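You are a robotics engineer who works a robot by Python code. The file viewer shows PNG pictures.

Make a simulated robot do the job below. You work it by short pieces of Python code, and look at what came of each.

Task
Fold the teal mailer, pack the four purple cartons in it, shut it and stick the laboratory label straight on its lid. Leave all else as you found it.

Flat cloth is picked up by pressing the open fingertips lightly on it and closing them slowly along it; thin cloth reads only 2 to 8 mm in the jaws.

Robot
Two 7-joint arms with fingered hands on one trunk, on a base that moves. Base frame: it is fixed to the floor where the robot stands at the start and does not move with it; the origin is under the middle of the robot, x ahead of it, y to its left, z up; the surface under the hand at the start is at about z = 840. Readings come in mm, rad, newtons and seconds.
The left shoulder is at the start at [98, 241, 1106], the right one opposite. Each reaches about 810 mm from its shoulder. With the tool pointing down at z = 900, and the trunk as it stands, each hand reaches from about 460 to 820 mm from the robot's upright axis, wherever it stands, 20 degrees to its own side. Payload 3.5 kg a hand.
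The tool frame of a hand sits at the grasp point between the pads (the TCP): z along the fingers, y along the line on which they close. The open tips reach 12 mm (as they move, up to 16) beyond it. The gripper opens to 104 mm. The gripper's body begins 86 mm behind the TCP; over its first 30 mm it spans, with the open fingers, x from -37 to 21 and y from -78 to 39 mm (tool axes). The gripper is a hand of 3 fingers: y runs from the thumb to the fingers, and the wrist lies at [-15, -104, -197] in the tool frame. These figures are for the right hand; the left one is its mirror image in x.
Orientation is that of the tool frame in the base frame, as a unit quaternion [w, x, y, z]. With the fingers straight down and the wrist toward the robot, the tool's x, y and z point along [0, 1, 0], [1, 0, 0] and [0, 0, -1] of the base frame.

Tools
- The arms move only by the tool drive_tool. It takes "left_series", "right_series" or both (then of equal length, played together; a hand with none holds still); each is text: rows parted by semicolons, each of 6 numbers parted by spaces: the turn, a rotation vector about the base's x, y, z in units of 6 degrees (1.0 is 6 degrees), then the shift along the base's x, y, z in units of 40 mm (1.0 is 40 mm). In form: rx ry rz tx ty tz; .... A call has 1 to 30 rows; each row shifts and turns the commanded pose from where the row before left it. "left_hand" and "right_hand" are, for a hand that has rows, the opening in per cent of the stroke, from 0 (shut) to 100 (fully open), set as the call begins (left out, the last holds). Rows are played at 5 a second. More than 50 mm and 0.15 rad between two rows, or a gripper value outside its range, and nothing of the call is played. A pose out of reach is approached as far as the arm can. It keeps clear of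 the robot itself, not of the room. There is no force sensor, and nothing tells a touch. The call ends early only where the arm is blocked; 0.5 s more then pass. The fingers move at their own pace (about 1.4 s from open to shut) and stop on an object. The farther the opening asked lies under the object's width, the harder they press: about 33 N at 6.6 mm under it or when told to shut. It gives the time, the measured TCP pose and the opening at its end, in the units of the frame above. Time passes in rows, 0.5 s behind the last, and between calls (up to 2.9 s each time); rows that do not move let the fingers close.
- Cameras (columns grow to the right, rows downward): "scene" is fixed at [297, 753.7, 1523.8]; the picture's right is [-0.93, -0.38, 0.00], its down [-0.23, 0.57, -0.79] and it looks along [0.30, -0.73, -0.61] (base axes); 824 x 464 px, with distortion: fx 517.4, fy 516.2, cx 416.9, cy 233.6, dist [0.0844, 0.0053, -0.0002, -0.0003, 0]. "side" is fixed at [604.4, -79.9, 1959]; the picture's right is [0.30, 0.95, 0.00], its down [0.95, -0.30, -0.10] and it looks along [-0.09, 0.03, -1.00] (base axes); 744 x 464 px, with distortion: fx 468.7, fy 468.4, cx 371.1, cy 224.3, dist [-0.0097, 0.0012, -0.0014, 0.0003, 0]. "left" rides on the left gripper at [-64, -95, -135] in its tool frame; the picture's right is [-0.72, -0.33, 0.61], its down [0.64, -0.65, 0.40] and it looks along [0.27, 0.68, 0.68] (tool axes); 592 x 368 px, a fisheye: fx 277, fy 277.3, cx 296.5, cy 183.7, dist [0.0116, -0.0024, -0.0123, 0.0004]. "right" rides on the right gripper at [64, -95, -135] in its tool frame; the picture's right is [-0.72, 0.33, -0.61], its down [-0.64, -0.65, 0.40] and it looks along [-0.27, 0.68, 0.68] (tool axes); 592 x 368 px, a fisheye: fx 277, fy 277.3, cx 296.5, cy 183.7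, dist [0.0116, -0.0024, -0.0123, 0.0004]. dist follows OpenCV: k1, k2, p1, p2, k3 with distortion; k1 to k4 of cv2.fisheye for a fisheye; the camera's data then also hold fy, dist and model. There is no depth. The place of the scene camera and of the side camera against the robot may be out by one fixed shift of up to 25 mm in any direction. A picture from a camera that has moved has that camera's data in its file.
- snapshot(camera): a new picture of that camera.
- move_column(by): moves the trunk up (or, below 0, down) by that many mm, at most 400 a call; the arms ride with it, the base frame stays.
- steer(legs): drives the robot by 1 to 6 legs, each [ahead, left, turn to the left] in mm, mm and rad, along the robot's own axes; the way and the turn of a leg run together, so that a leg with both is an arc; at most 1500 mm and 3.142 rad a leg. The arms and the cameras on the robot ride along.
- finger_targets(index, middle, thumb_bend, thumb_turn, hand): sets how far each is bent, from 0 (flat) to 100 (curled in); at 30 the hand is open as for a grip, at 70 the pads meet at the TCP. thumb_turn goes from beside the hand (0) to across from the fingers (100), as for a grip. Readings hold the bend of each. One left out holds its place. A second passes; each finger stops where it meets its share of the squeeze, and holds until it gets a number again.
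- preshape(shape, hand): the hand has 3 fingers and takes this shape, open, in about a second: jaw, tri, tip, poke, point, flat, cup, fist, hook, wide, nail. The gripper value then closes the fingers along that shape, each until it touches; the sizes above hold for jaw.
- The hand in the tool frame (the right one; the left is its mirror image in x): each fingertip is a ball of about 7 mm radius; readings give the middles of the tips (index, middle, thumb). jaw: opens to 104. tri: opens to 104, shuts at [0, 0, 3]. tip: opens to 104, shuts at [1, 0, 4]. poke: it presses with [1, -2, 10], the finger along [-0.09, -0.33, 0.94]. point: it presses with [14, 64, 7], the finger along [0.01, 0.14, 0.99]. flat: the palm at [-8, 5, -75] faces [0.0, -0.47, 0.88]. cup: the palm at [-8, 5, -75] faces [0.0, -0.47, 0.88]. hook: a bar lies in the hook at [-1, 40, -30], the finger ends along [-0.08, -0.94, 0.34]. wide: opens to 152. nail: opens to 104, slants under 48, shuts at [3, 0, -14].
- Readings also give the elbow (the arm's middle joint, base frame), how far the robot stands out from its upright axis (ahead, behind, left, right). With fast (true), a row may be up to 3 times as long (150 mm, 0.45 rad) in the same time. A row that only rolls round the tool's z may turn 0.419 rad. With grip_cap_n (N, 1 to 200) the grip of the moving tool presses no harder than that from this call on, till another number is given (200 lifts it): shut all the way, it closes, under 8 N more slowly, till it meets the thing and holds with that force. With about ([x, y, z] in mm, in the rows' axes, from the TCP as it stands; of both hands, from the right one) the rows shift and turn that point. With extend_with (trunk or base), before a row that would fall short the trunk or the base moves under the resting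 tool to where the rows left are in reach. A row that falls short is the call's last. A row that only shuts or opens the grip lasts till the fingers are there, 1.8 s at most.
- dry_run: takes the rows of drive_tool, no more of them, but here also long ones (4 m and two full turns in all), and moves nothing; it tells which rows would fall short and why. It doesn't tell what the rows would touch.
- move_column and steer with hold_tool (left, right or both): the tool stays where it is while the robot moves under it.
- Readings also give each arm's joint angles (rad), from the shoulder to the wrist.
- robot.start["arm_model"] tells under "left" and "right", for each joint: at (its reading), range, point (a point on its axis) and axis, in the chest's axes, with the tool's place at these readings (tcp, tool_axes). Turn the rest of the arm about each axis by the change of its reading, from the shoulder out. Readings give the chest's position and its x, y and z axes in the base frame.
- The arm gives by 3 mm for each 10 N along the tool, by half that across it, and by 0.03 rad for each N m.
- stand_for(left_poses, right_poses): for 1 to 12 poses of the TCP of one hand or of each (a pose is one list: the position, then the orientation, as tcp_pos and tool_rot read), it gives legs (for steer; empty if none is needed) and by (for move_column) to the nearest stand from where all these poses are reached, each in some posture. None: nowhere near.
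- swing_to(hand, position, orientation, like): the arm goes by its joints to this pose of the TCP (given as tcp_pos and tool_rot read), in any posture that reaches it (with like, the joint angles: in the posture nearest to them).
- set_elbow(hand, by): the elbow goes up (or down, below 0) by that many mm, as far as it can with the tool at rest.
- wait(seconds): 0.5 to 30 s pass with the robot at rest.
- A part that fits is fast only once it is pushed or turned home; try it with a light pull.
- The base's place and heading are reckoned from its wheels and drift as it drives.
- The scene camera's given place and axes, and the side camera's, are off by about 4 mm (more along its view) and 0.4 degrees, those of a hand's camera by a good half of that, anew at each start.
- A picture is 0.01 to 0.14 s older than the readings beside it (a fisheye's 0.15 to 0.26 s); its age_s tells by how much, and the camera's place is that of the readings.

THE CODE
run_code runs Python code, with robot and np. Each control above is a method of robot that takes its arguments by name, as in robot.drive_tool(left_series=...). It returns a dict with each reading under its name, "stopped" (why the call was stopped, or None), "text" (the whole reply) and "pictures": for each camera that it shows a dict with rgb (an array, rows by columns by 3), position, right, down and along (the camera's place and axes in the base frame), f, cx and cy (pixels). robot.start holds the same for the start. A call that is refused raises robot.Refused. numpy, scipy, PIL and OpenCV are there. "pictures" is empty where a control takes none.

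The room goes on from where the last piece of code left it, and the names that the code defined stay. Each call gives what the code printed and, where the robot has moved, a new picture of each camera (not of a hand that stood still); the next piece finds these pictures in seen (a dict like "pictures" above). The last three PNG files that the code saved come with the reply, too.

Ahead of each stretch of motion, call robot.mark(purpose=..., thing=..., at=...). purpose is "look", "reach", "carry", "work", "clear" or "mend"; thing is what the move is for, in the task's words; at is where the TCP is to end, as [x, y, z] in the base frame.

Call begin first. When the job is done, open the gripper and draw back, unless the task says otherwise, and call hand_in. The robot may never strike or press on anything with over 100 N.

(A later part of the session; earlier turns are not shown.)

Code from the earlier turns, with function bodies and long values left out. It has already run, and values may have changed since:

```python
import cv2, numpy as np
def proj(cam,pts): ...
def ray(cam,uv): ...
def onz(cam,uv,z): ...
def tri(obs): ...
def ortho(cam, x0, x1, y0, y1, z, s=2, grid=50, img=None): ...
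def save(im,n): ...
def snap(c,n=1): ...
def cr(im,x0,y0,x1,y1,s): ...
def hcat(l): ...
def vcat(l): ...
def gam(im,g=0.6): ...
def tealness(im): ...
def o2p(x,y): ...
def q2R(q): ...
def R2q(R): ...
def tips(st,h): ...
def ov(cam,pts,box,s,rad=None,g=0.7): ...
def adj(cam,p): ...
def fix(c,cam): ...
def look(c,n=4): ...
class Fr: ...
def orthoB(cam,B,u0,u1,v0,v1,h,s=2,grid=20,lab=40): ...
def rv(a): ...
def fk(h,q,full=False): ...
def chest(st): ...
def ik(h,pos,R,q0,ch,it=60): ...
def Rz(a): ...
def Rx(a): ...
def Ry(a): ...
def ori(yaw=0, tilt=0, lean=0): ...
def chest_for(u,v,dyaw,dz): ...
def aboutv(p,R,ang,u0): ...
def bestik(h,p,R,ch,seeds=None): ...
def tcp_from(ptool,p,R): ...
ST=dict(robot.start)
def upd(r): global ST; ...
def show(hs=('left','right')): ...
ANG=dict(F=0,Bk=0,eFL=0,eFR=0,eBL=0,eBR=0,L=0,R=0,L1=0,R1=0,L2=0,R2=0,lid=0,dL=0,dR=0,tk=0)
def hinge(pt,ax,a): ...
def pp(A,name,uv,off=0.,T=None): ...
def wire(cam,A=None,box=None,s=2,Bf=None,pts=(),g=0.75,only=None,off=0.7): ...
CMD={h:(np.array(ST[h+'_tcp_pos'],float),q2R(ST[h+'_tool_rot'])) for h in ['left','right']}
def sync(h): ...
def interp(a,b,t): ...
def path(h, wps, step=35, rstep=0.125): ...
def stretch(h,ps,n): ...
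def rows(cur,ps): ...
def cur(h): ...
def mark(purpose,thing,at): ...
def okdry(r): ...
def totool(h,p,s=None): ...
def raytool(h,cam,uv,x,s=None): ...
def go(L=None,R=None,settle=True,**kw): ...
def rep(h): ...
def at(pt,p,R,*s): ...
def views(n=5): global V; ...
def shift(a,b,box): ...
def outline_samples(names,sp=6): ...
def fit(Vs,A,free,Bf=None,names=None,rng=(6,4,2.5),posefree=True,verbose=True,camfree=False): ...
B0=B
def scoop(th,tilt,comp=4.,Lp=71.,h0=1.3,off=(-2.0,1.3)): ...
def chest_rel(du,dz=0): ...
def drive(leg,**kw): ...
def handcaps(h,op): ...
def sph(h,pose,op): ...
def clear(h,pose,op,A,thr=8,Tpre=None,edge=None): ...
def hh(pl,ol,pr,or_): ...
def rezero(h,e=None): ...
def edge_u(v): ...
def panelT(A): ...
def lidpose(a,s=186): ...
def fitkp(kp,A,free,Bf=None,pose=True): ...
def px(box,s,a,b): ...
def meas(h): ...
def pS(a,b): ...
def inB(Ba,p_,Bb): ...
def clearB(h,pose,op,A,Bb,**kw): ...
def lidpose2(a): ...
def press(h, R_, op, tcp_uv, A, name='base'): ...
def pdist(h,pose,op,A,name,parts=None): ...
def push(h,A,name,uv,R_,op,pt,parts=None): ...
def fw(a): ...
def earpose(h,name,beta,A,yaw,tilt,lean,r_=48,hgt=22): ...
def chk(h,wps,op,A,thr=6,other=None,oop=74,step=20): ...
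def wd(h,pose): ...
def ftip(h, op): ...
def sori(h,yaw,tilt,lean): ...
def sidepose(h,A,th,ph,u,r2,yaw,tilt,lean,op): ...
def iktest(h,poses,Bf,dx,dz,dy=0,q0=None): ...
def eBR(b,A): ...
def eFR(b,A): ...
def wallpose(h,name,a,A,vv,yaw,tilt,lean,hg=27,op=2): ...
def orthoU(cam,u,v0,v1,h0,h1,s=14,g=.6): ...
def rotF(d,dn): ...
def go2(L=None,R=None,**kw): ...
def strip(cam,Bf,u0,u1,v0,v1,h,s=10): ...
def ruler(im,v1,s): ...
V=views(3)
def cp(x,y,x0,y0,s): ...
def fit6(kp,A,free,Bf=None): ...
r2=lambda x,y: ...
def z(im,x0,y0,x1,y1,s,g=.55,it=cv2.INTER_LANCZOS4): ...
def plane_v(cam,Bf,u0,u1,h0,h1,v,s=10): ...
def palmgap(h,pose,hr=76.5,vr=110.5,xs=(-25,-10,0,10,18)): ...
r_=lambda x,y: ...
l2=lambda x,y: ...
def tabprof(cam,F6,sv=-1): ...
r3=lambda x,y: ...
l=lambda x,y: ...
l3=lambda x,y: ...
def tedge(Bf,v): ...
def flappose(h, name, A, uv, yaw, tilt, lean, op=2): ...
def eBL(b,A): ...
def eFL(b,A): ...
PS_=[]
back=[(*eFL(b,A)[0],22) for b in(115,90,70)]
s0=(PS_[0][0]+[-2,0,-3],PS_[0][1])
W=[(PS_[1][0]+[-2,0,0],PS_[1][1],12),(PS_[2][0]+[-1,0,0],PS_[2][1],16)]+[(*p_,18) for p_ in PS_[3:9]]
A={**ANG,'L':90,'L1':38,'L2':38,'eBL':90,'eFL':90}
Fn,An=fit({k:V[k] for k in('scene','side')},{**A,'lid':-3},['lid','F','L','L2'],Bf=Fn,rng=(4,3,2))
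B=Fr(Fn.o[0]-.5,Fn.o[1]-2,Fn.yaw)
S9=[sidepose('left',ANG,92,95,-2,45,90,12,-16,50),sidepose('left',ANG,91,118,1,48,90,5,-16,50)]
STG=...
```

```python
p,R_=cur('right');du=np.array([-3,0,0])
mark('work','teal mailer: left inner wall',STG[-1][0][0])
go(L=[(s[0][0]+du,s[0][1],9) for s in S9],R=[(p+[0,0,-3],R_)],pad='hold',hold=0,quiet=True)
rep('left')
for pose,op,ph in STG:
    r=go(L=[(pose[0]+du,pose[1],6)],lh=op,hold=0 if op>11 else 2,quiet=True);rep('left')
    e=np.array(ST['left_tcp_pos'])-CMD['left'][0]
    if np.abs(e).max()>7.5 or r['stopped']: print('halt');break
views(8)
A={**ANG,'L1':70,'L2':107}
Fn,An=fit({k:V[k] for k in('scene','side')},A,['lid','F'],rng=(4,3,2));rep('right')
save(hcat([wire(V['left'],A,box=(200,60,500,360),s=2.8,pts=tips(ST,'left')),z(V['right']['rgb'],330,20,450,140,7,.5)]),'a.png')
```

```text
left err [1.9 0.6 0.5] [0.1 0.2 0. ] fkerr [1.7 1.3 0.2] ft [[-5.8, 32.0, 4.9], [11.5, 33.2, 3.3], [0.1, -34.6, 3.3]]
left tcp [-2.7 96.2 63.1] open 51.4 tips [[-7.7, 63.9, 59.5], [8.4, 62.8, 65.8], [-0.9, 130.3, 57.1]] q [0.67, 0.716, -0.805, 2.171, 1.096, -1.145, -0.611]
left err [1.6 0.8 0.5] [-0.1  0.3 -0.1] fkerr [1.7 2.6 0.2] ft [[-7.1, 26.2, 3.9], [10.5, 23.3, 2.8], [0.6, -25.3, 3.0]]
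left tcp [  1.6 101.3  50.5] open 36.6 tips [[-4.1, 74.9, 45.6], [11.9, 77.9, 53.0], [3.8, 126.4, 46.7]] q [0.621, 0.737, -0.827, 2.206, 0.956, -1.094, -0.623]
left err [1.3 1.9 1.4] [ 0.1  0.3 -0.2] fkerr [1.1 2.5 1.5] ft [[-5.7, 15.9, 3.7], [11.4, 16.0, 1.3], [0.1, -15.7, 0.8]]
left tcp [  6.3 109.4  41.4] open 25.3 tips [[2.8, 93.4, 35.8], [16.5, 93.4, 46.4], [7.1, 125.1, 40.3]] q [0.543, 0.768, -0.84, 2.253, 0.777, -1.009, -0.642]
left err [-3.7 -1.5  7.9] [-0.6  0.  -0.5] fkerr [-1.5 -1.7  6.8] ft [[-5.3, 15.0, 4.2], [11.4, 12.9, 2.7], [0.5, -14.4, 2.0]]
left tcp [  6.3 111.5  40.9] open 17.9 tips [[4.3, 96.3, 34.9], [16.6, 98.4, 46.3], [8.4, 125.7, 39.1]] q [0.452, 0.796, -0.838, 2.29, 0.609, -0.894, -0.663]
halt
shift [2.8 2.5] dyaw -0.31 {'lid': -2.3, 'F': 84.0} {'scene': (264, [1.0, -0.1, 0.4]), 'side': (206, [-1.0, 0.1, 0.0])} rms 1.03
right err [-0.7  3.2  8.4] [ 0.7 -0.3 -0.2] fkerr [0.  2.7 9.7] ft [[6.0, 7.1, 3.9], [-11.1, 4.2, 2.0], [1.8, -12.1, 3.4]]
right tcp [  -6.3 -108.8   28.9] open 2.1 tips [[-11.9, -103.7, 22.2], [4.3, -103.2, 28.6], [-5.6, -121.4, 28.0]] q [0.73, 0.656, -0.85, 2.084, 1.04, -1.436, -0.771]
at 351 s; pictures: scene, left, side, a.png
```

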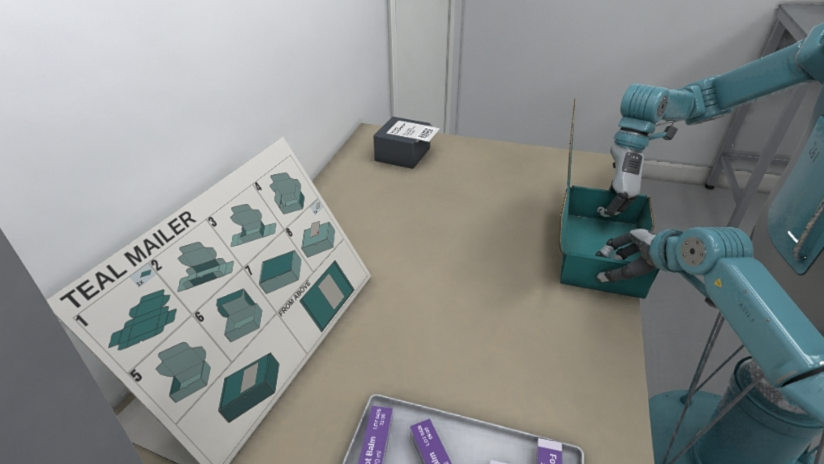

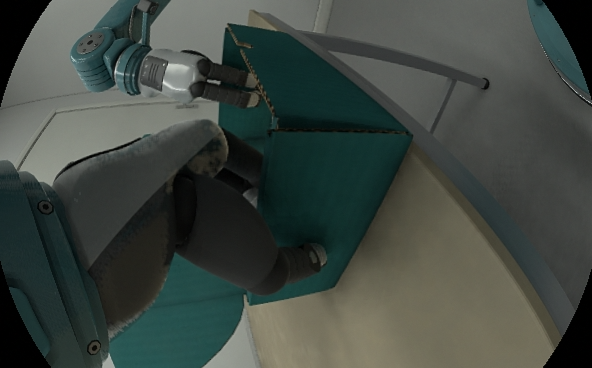

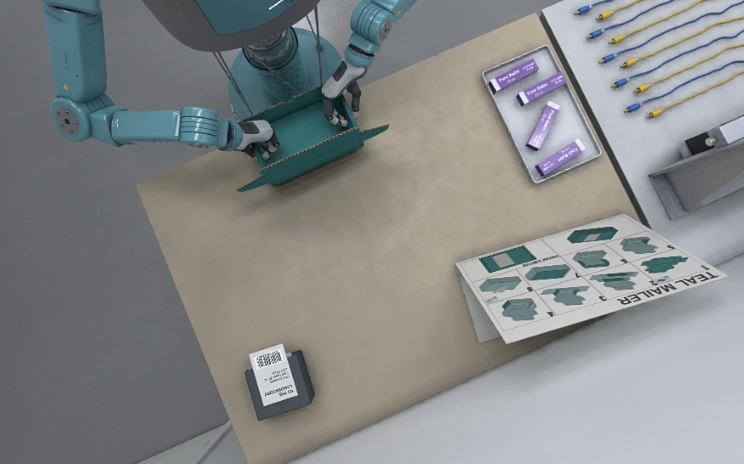

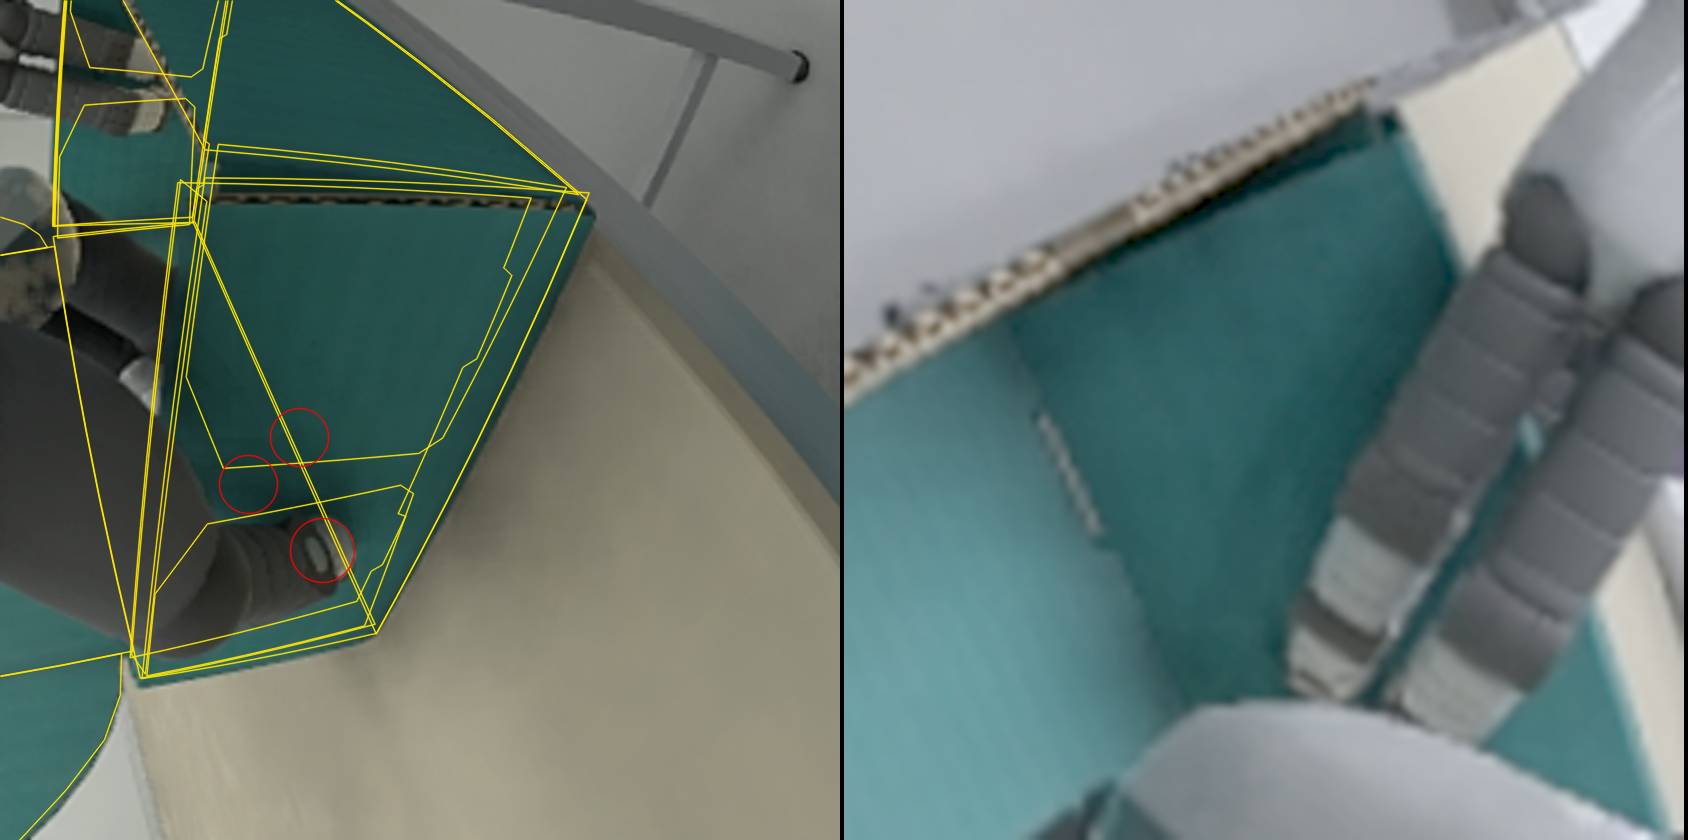

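```python
p,R_=cur('left')
go(L=[(p+[-3,0,9],R_,5)],hold=3)
V['left']=look('left',8);V['right']=look('right',10)
save(hcat([z(V['left']['rgb'],225,100,305,180,9,.5),z(V['right']['rgb'],330,20,450,140,7,.5)]),'a.png')
```

```text
left err [1.4 0.6 0.3] [ 0.2  0.4 -0.1] fkerr [ 1.8 -0.5  0.8] ft [[-5.9, 10.8, 4.5], [11.2, 10.1, 3.3], [0.2, -12.3, 1.5]]
left tcp [  8.4 113.6  42.3] open 12.1 tips [[6.2, 102.7, 35.4], [19.0, 103.4, 46.8], [9.7, 125.8, 40.9]] q [0.459, 0.796, -0.836, 2.3, 0.609, -0.916, -0.656]
at 352 s; pictures: scene, left, side, a.png
```

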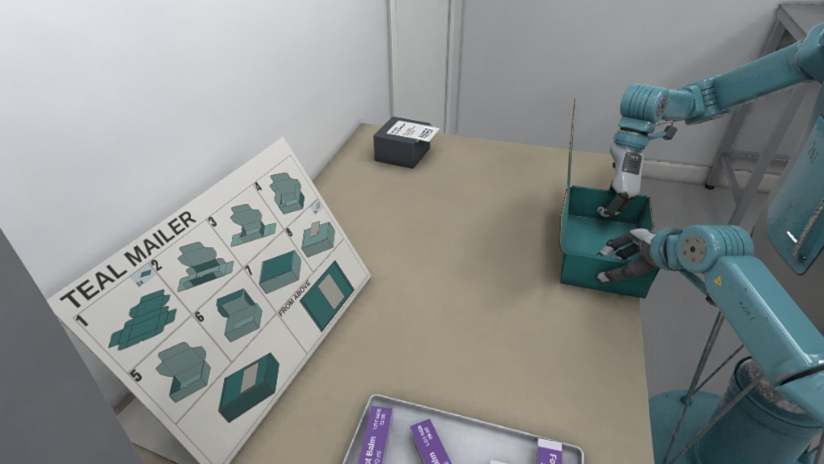

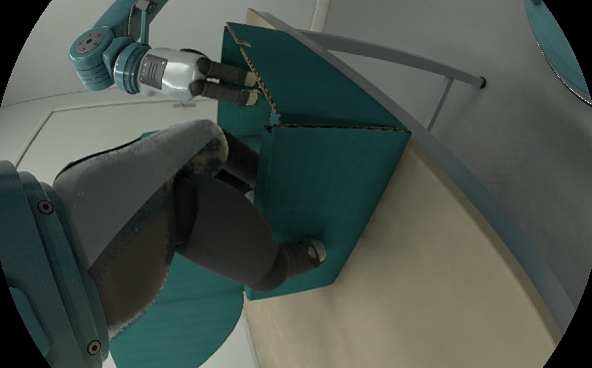

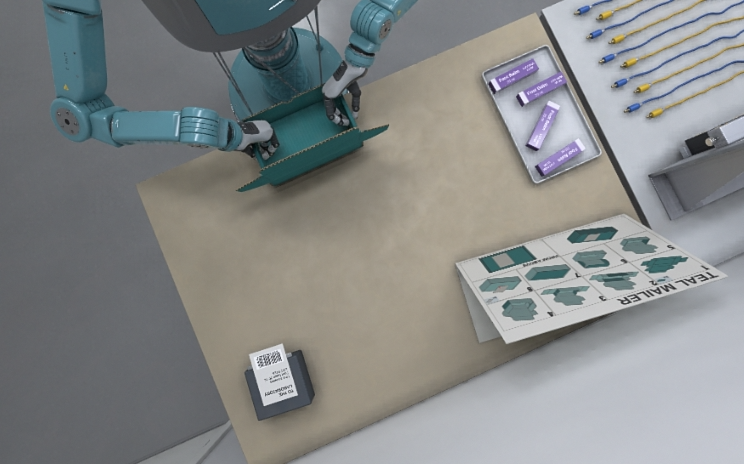

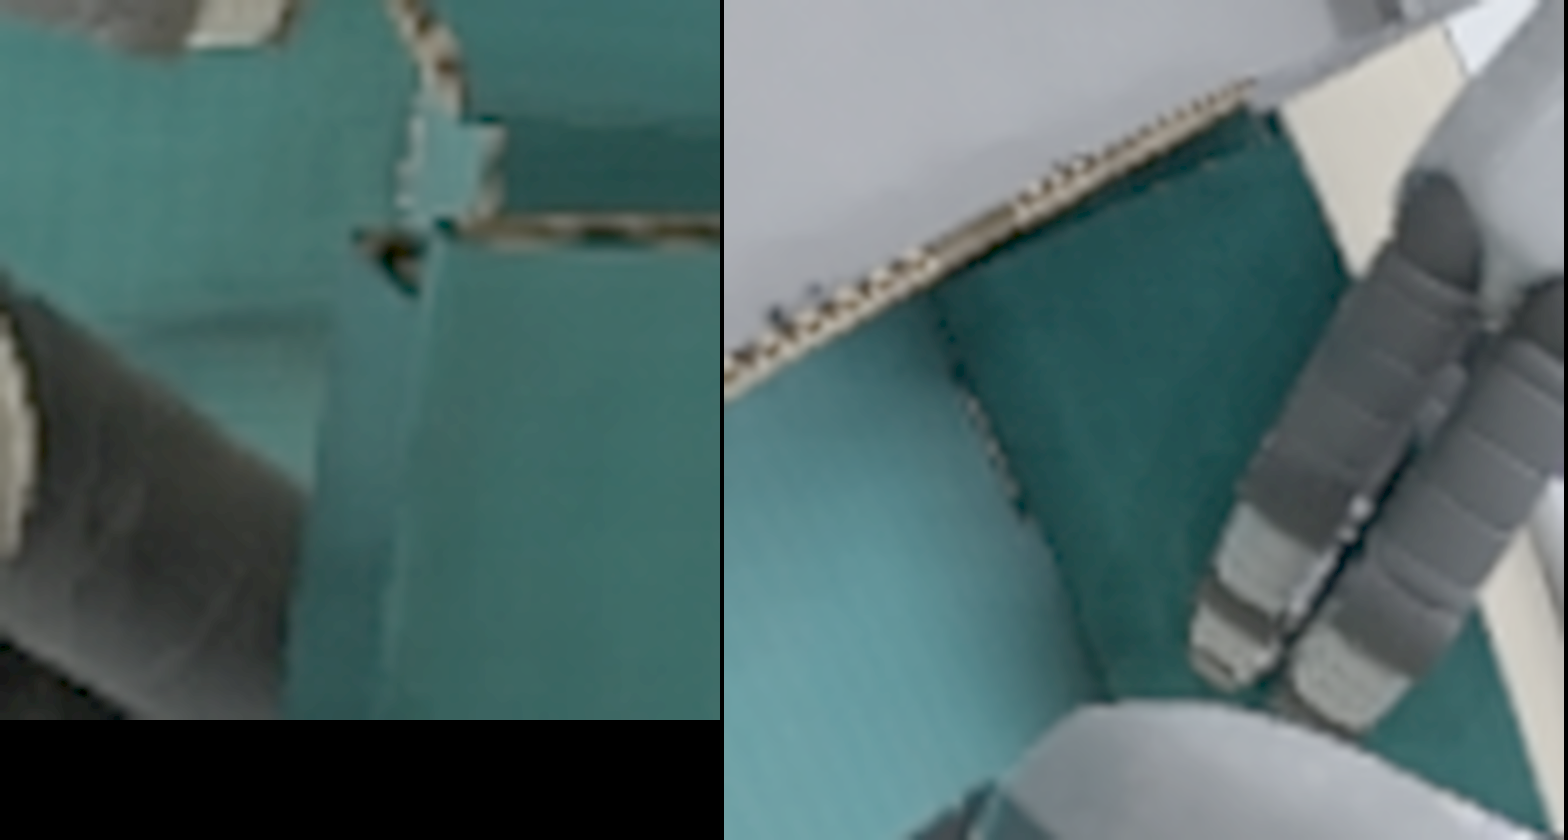

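```python
W=[(np.array([10,113,35.]),sori('left',90,2.5,-43),4),(np.array([15,113,26.]),sori('left',90,3,-48),4),(np.array([16,113,13.]),sori('left',90,3,-48),3.5)]
mark('work','teal mailer: press the left inner wall out and its top down',W[-1][0]+[0,0,9])
go(L=W,hold=3);print(ST['left_bend'])
V['left']=look('left',8);V['right']=look('right',10);rep('right')
save(hcat([z(V['left']['rgb'],180,100,300,330,3.6,.5),z(V['right']['rgb'],330,20,450,140,7,.5)]),'a.png')
```

```text
left err [ 0.4 -1.5  9.6] [-0.3  2.2  0.1] fkerr [ 0.2 -1.3  8.7] ft [[-6.0, 13.1, 4.3], [11.3, 13.5, 4.2], [0.8, -14.9, 2.0]]
left tcp [ 16.4 111.5  22.6] open 13.5 tips [[14.9, 98.1, 15.8], [26.9, 97.8, 28.3], [19.0, 126.2, 21.2]] q [0.351, 0.789, -0.848, 2.241, 0.424, -0.726, -0.703]
[66.0, 66.0, 65.0, 100.0]
right err [ 0.1  2.3 10. ] [ 0.5 -0.3 -0.2] fkerr [-1.4  3.1  9.4] ft [[5.9, 6.2, 4.2], [-10.9, 3.8, 1.2], [1.8, -12.1, 3.4]]
right tcp [  -5.5 -109.7   30.5] open 2.1 tips [[-10.8, -105.6, 23.8], [4.8, -104.4, 31.0], [-4.9, -122.4, 29.6]] q [0.73, 0.656, -0.85, 2.084, 1.04, -1.438, -0.771]
at 355 s; pictures: scene, left, side, a.png
```

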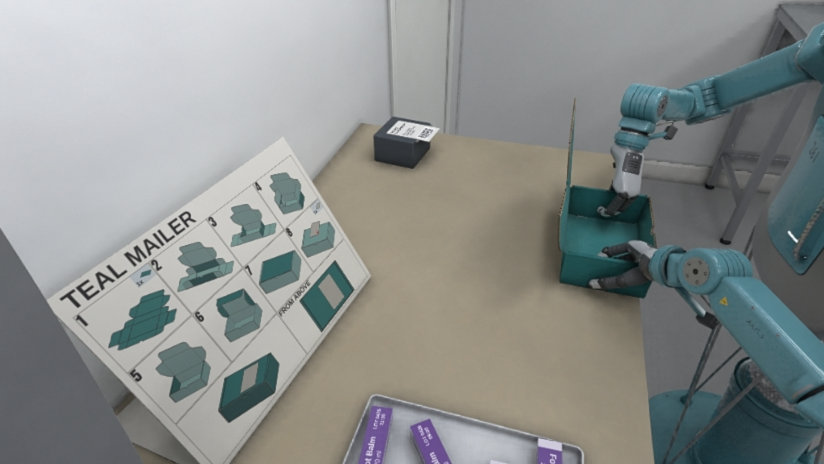

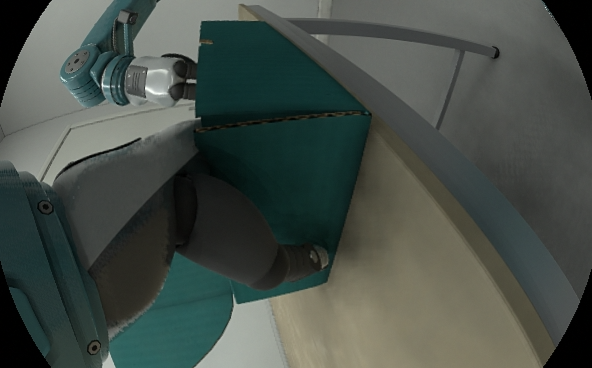

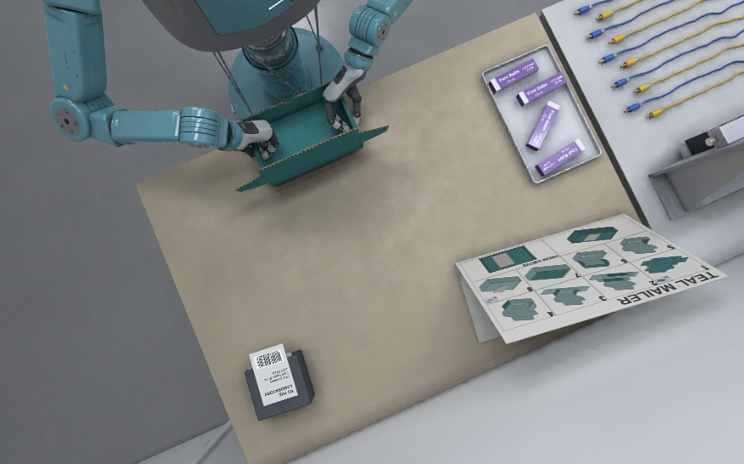

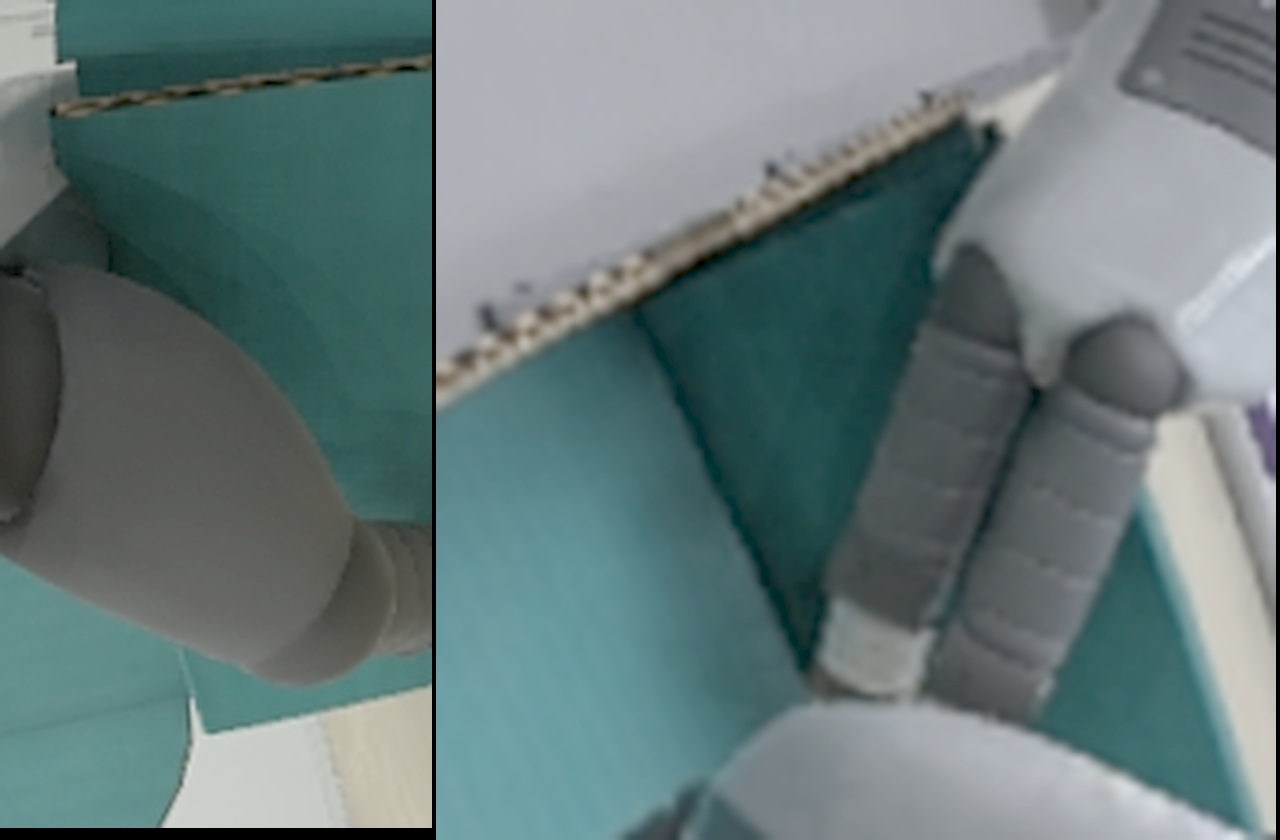

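```python
VR0=V['right'];p,R_=cur('left')
go(L=[(p,R_)]*3,lh=0,hold=2);print(ST['left_bend'])
V['left']=look('left',8);V['right']=look('right',12)
save(hcat([z(VR0['rgb'],345,50,395,125,11,.5),z(V['right']['rgb'],345,50,395,125,11,.5),z(V['left']['rgb'],180,100,300,330,3.6,.5)]),'a.png')
```

```text
left err [-0.5 -2.7  9.3] [-0.2  2.5  0. ] fkerr [-0.1 -1.7  7.6] ft [[-5.5, 4.2, 3.3], [14.0, 4.9, 3.5], [0.6, -12.7, 3.0]]
left tcp [ 15.5 110.3  22.3] open 1.3 tips [[13.8, 105.9, 16.2], [27.6, 105.2, 30.0], [18.5, 122.8, 20.1]] q [0.354, 0.787, -0.85, 2.239, 0.429, -0.731, -0.703]
[71.0, 70.0, 65.0, 100.0]
at 357 s; pictures: scene, left, side, a.png
```

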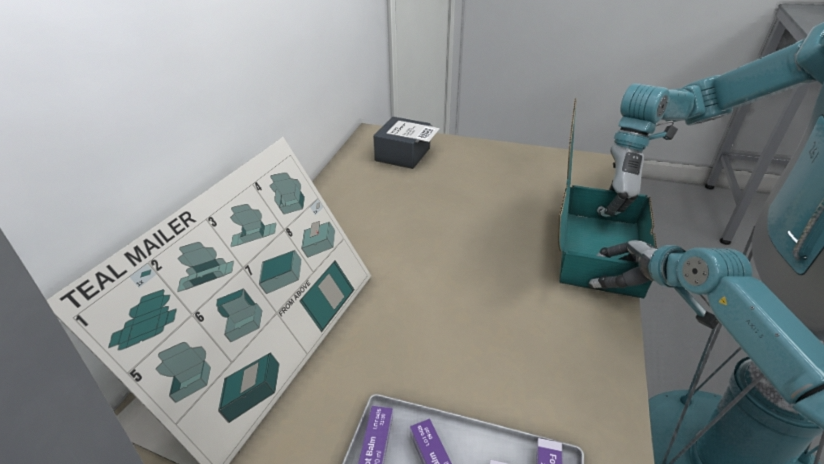

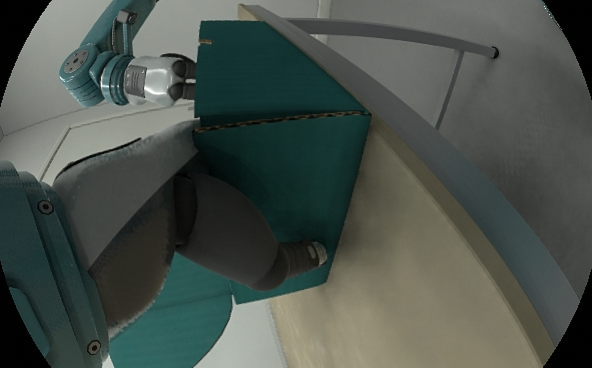

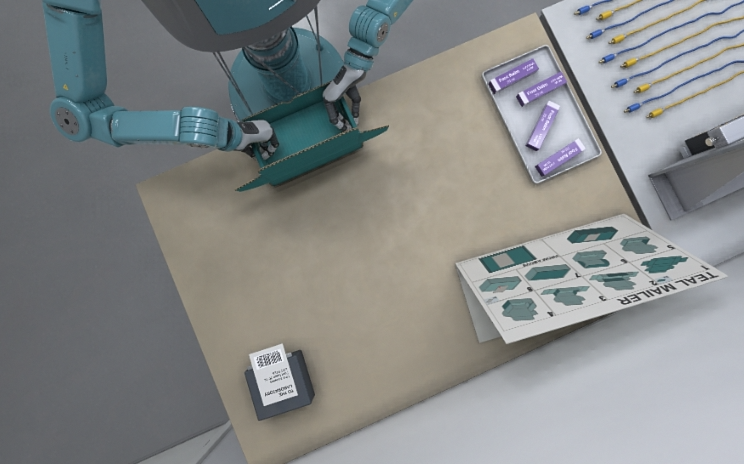

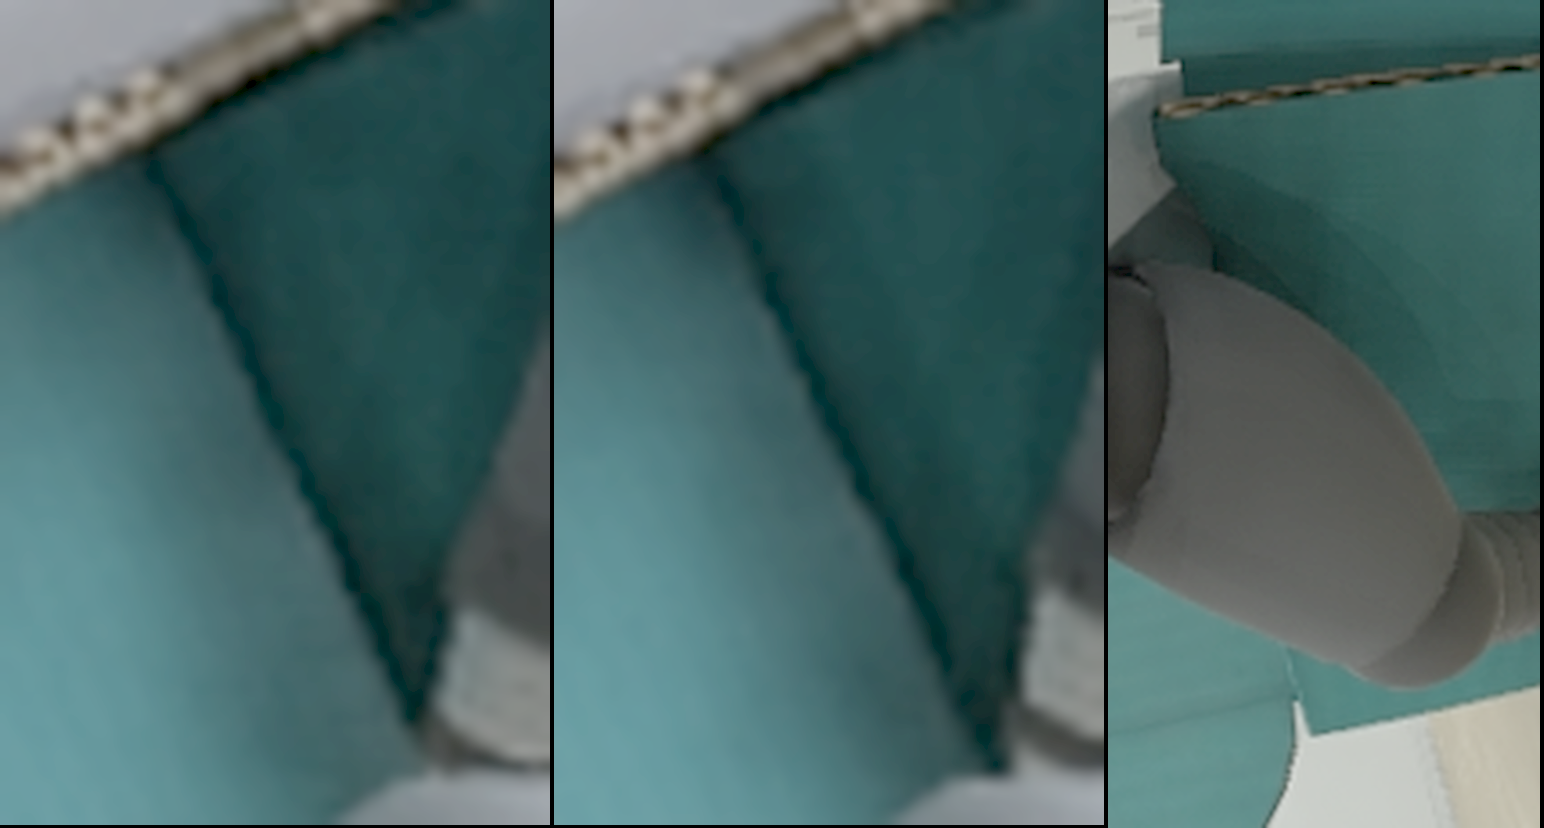

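```python
V['scene']=look('scene',30);V['side']=look('side',10)
A={**ANG,'L1':90,'L2':90}
Fn,An=fit({k:V[k] for k in('scene','side')},A,['lid','F'],rng=(4,3,2))
im,us,hs=plane_v(V['scene'],Fn,-80,80,-15,25,-109,8)
save(vcat([gam(np.clip(im*1.5,0,255).astype(np.uint8),.7),z(V['scene']['rgb'],565,180,660,235,13,.55)]),'a.png')
save(hcat([z(V['right']['rgb'],240,110,290,160,12,.7),z(V['right']['rgb'],355,290,405,340,12,.55)]),'c.png')
```

```text
shift [3.8 1.2] dyaw -0.59 {'lid': -1.9, 'F': 82.8} {'scene': (271, [1.6, -0.0, 0.1]), 'side': (206, [-1.6, 0.0, 0.0])} rms 1.32
at 357 s; pictures: a.png, c.png
```

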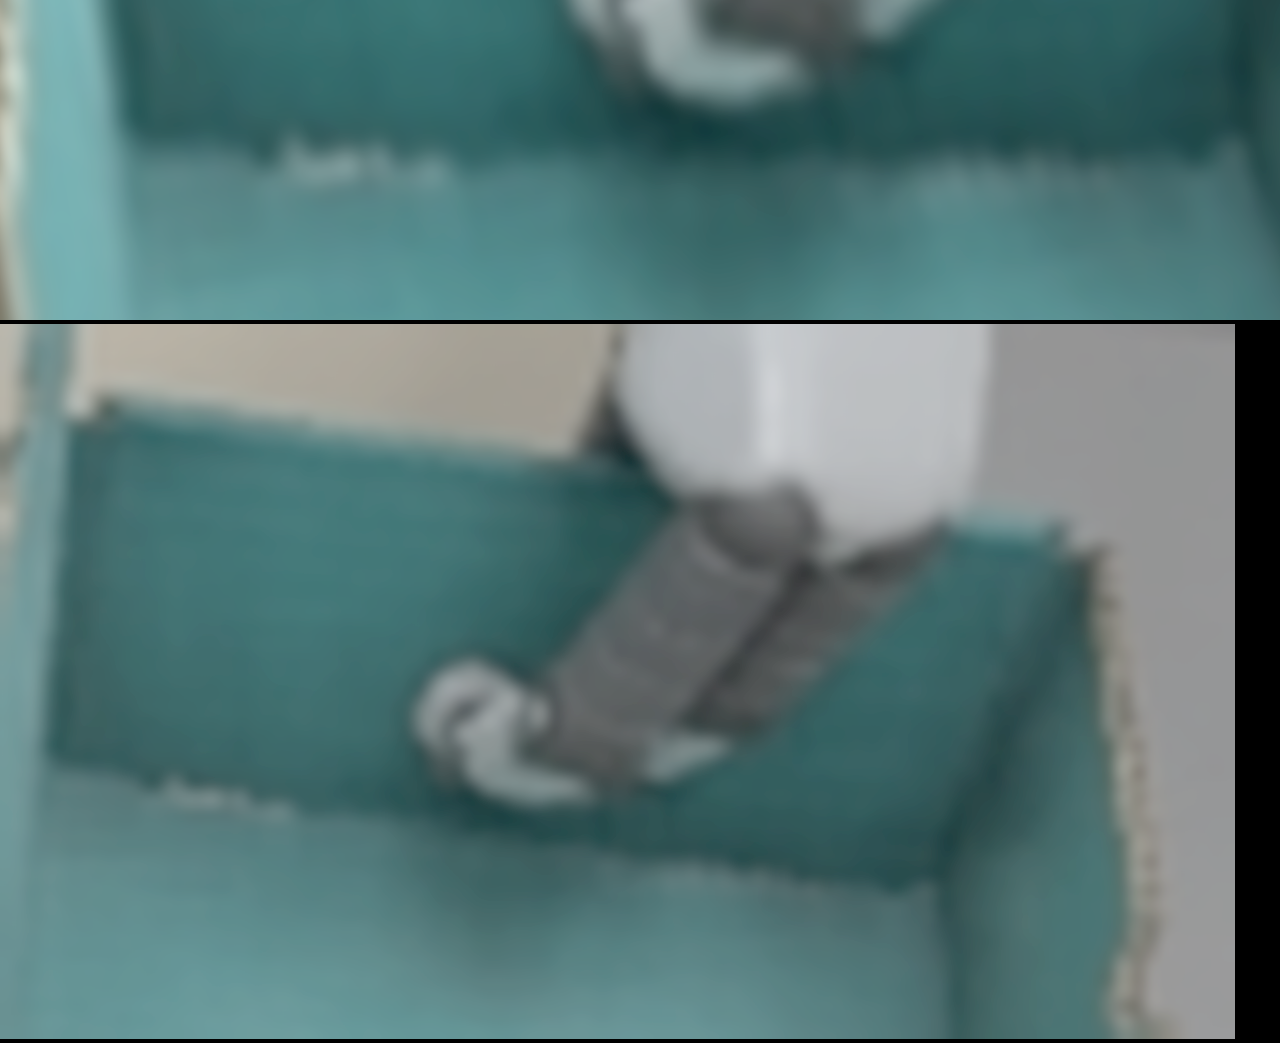

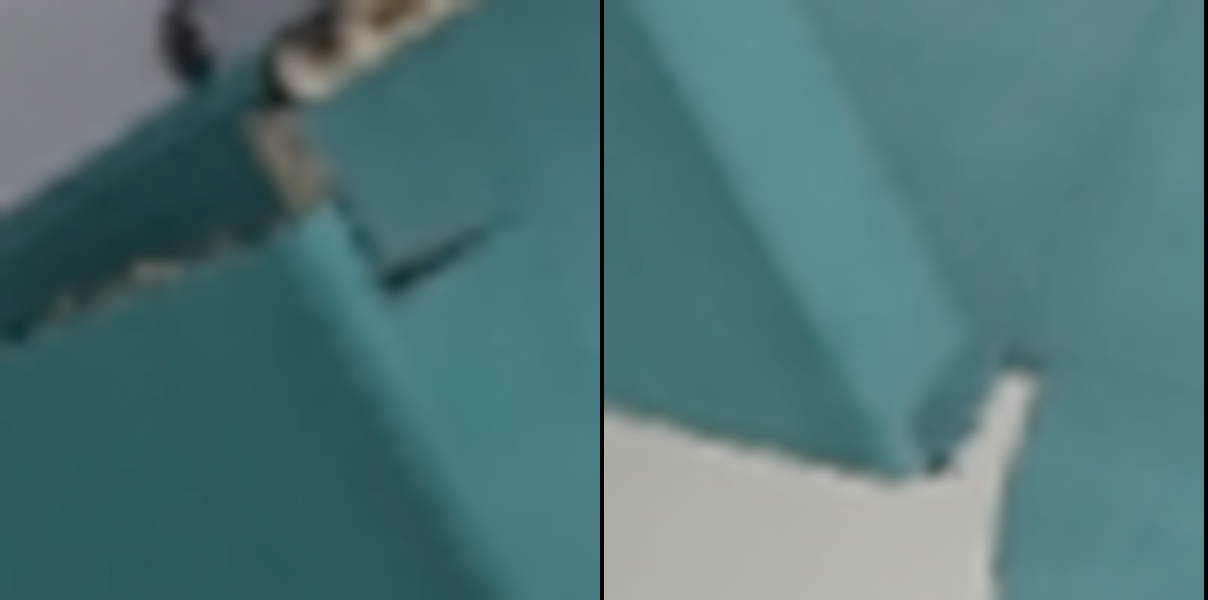

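```python
V['side']=look('side',16)
Bk_=B;print(B0.l(B.o),B.yaw-B0.yaw,B0.l([*ST['robot x, y, heading'][:2],840]),{k:v for k,v in ST.items() if 'stand' in k})
save(hcat([orthoB(V['side'],B0,-240,100,440,700,33,s=3),orthoB(V['scene'],B0,-240,100,440,700,33,s=3)]),'a.png')
save(hcat([z(V['side']['rgb'],470,35,615,195,6,.9),z(V['scene']['rgb'],330,385,600,464,3.5,.9)]),'b.png')
```

```text
[-259.74173443   19.66064449    0.        ] 1.3861070617911047 [-663.82470781   33.0596022     0.        ] {'stands out': [443.0, 240.0, 513.0, 482.0]}
at 357 s; pictures: a.png, b.png
```

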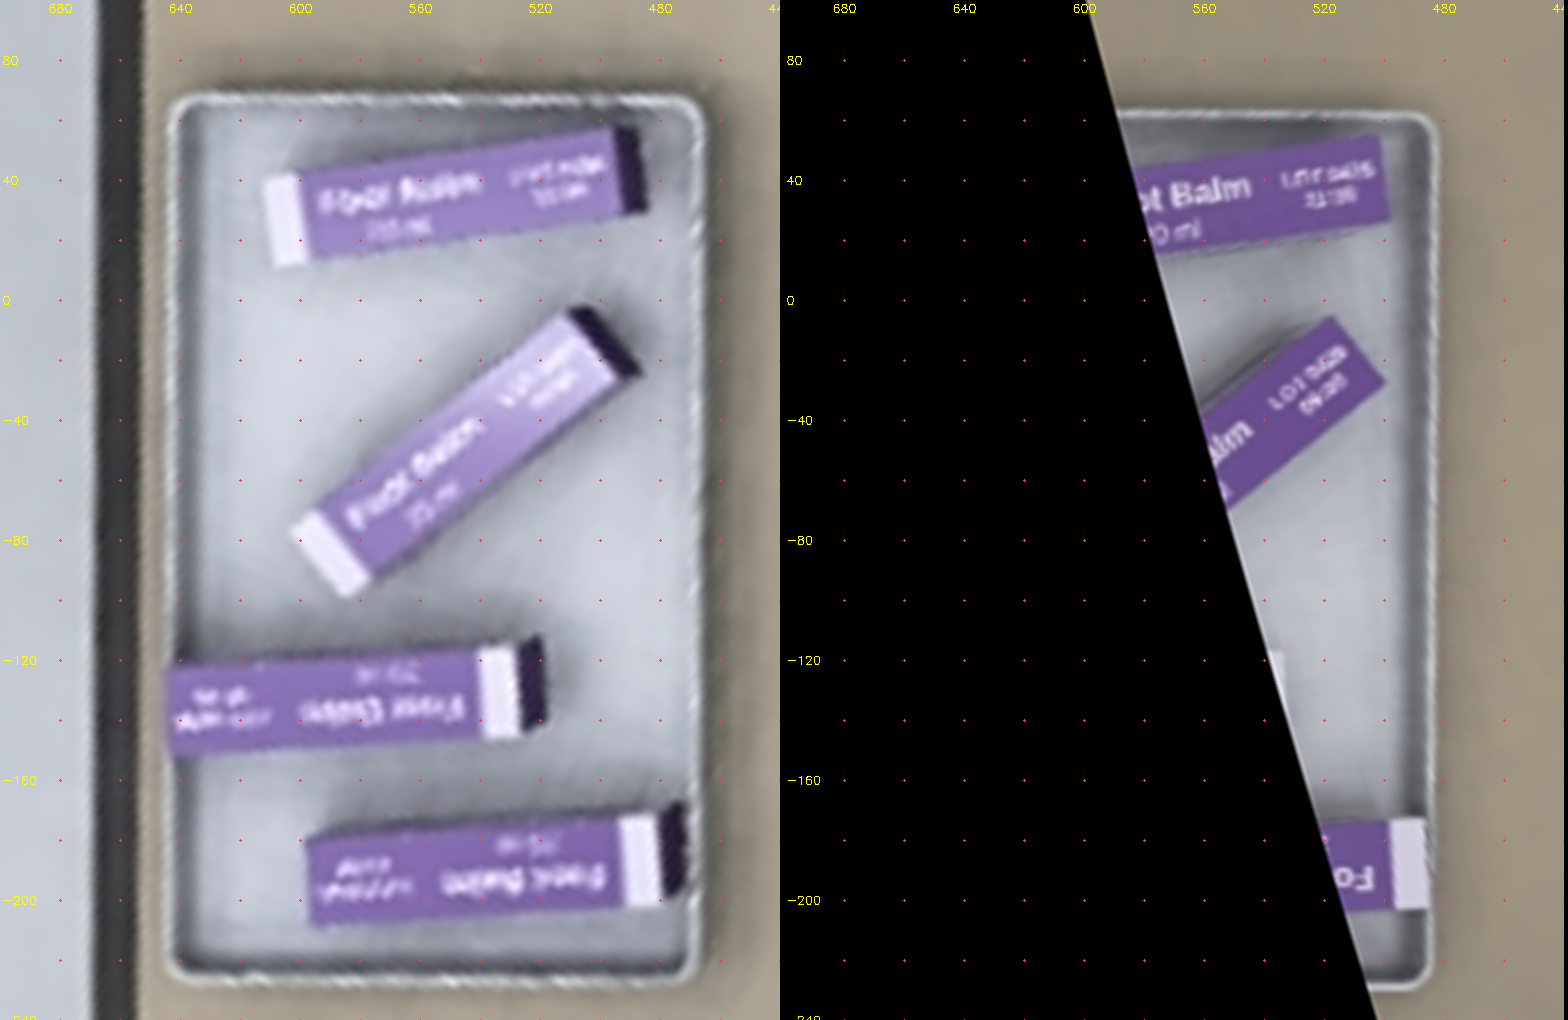

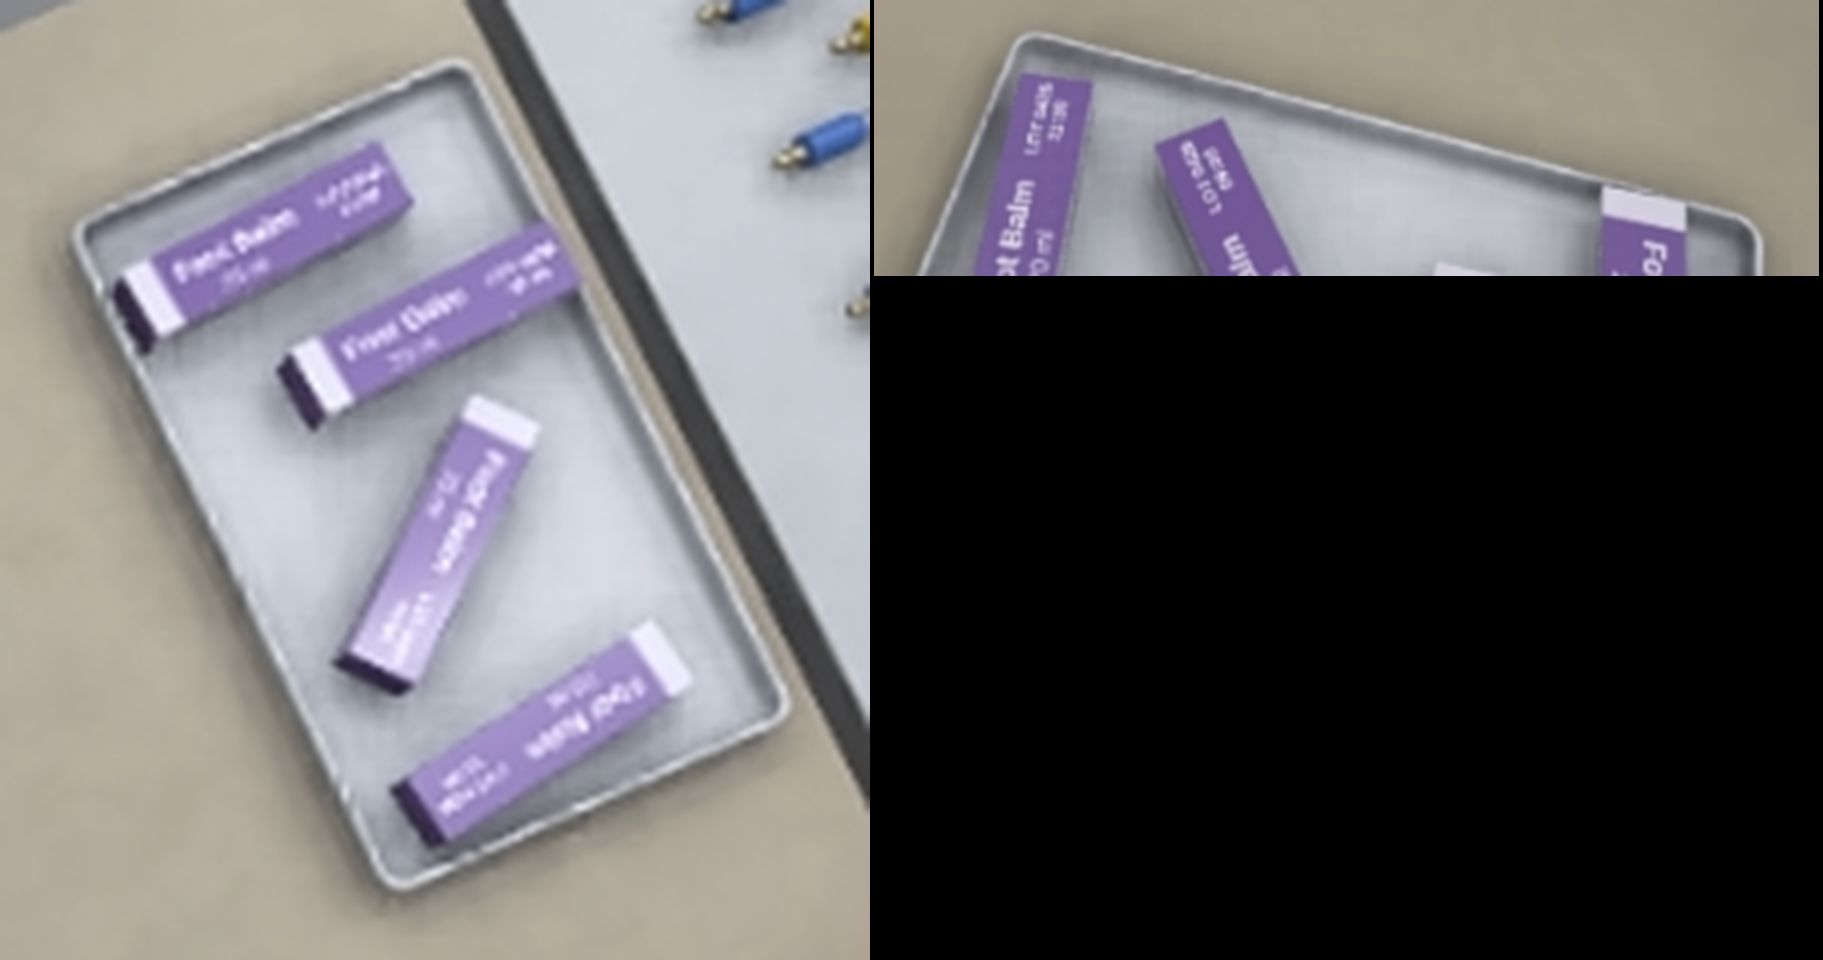

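```python
pl,Rl=cur('left');pr,Rr=cur('right');ml,_=meas('left');mr,_=meas('right')
pl2=np.array([pl[0],ml[1],ml[2]+4]);pr2=np.array([mr[0],mr[1],mr[2]+4])
Rl2=meas('left')[1]
dw=Rz(np.degrees(ST['robot x, y, heading'][2]))@np.array([95,50,0.])
mark('carry','teal mailer',pl2+B.R.T@dw)
go(L=[(pl2,Rl2,5)],R=[(pr2,Rr,5)],hold=0)
a=np.array(ST['robot x, y, heading']);drive([95,50,0]);b=np.array(ST['robot x, y, heading'])
Q=Rz(np.degrees(b[2]-a[2]));o=Q@(B.o-[a[0],a[1],0])+[b[0],b[1],0];B=Fr(o[0],o[1],B.yaw+np.degrees(b[2]-a[2]))
pl,Rl=cur('left');pr,Rr=cur('right')
go(L=[(pl+[0,0,-5],Rl,3)],R=[(pr+[0,0,-5],Rr,3)],hold=0)
views(8);A={**ANG,'L1':90,'L2':90}
Fn,An=fit({k:V[k] for k in('scene','side')},A,['lid','F'],rng=(8,5,3,2))
save(hcat([wire(V['scene'],An,box=(440,70,700,380),s=2.5,Bf=Fn),z(V['right']['rgb'],330,20,450,140,6,.5)]),'b.png')
```

```text
left err [ 1.7  0.5 -0.7] [ 0.3  0.1 -0. ] fkerr [ 3.9  1.2 -2.1] ft [[-5.5, 4.2, 3.3], [14.0, 4.9, 3.5], [0.6, -12.7, 3.0]]
left tcp [ 17.7 110.8  25.6] open 1.0 tips [[16.0, 106.4, 19.5], [29.8, 105.7, 33.3], [20.7, 123.3, 23.5]] q [0.37, 0.789, -0.852, 2.248, 0.443, -0.745, -0.705]
right err [-1.4  0.4  2.7] [ 0.3  0.3 -0.2] fkerr [-0.4  2.   0.1] ft [[5.5, 6.6, 3.5], [-10.9, 3.8, 1.2], [3.5, -11.8, 3.1]]
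right tcp [  -6.9 -109.3   37.2] open 2.0 tips [[-12.1, -104.6, 31.1], [3.4, -104.0, 37.6], [-8.0, -121.9, 36.2]] q [0.745, 0.653, -0.848, 2.094, 1.054, -1.464, -0.756]
[-1.356e+02 -1.778e+02  1.160e-01] [-4.650e+01 -1.139e+02  1.130e-01] None
left err [ 2.6 -2.1 -0.1] [ 0.5  0.7 -0. ] fkerr [ 3.2 -2.4  0.5] ft [[-5.5, 4.2, 3.3], [14.0, 4.9, 3.5], [0.6, -12.7, 3.0]]
left tcp [ 18.6 108.2  21.2] open 1.0 tips [[16.8, 103.8, 15.1], [30.8, 103.0, 28.7], [21.6, 120.7, 19.1]] q [0.372, 0.789, -0.855, 2.239, 0.452, -0.745, -0.705]
right err [-0.8 -2.5  1.7] [ 0.5  0.2 -0.1] fkerr [ 0.  -2.8  1.8] ft [[5.5, 6.6, 3.5], [-10.7, 3.9, 1.9], [3.5, -11.8, 3.1]]
right tcp [  -6.3 -112.2   31.2] open 1.3 tips [[-11.5, -107.4, 25.2], [3.9, -106.9, 30.9], [-7.4, -124.8, 30.1]] q [0.735, 0.656, -0.85, 2.086, 1.049, -1.447, -0.764]
shift [ 2.7 -0.2] dyaw -2.35 {'lid': -1.1, 'F': 86.5} {'scene': (247, [-0.6, -0.0, 0.1]), 'side': (241, [0.6, 0.0, 0.0])} rms 1.14
at 361 s; pictures: scene, right, left, side, b.png
```

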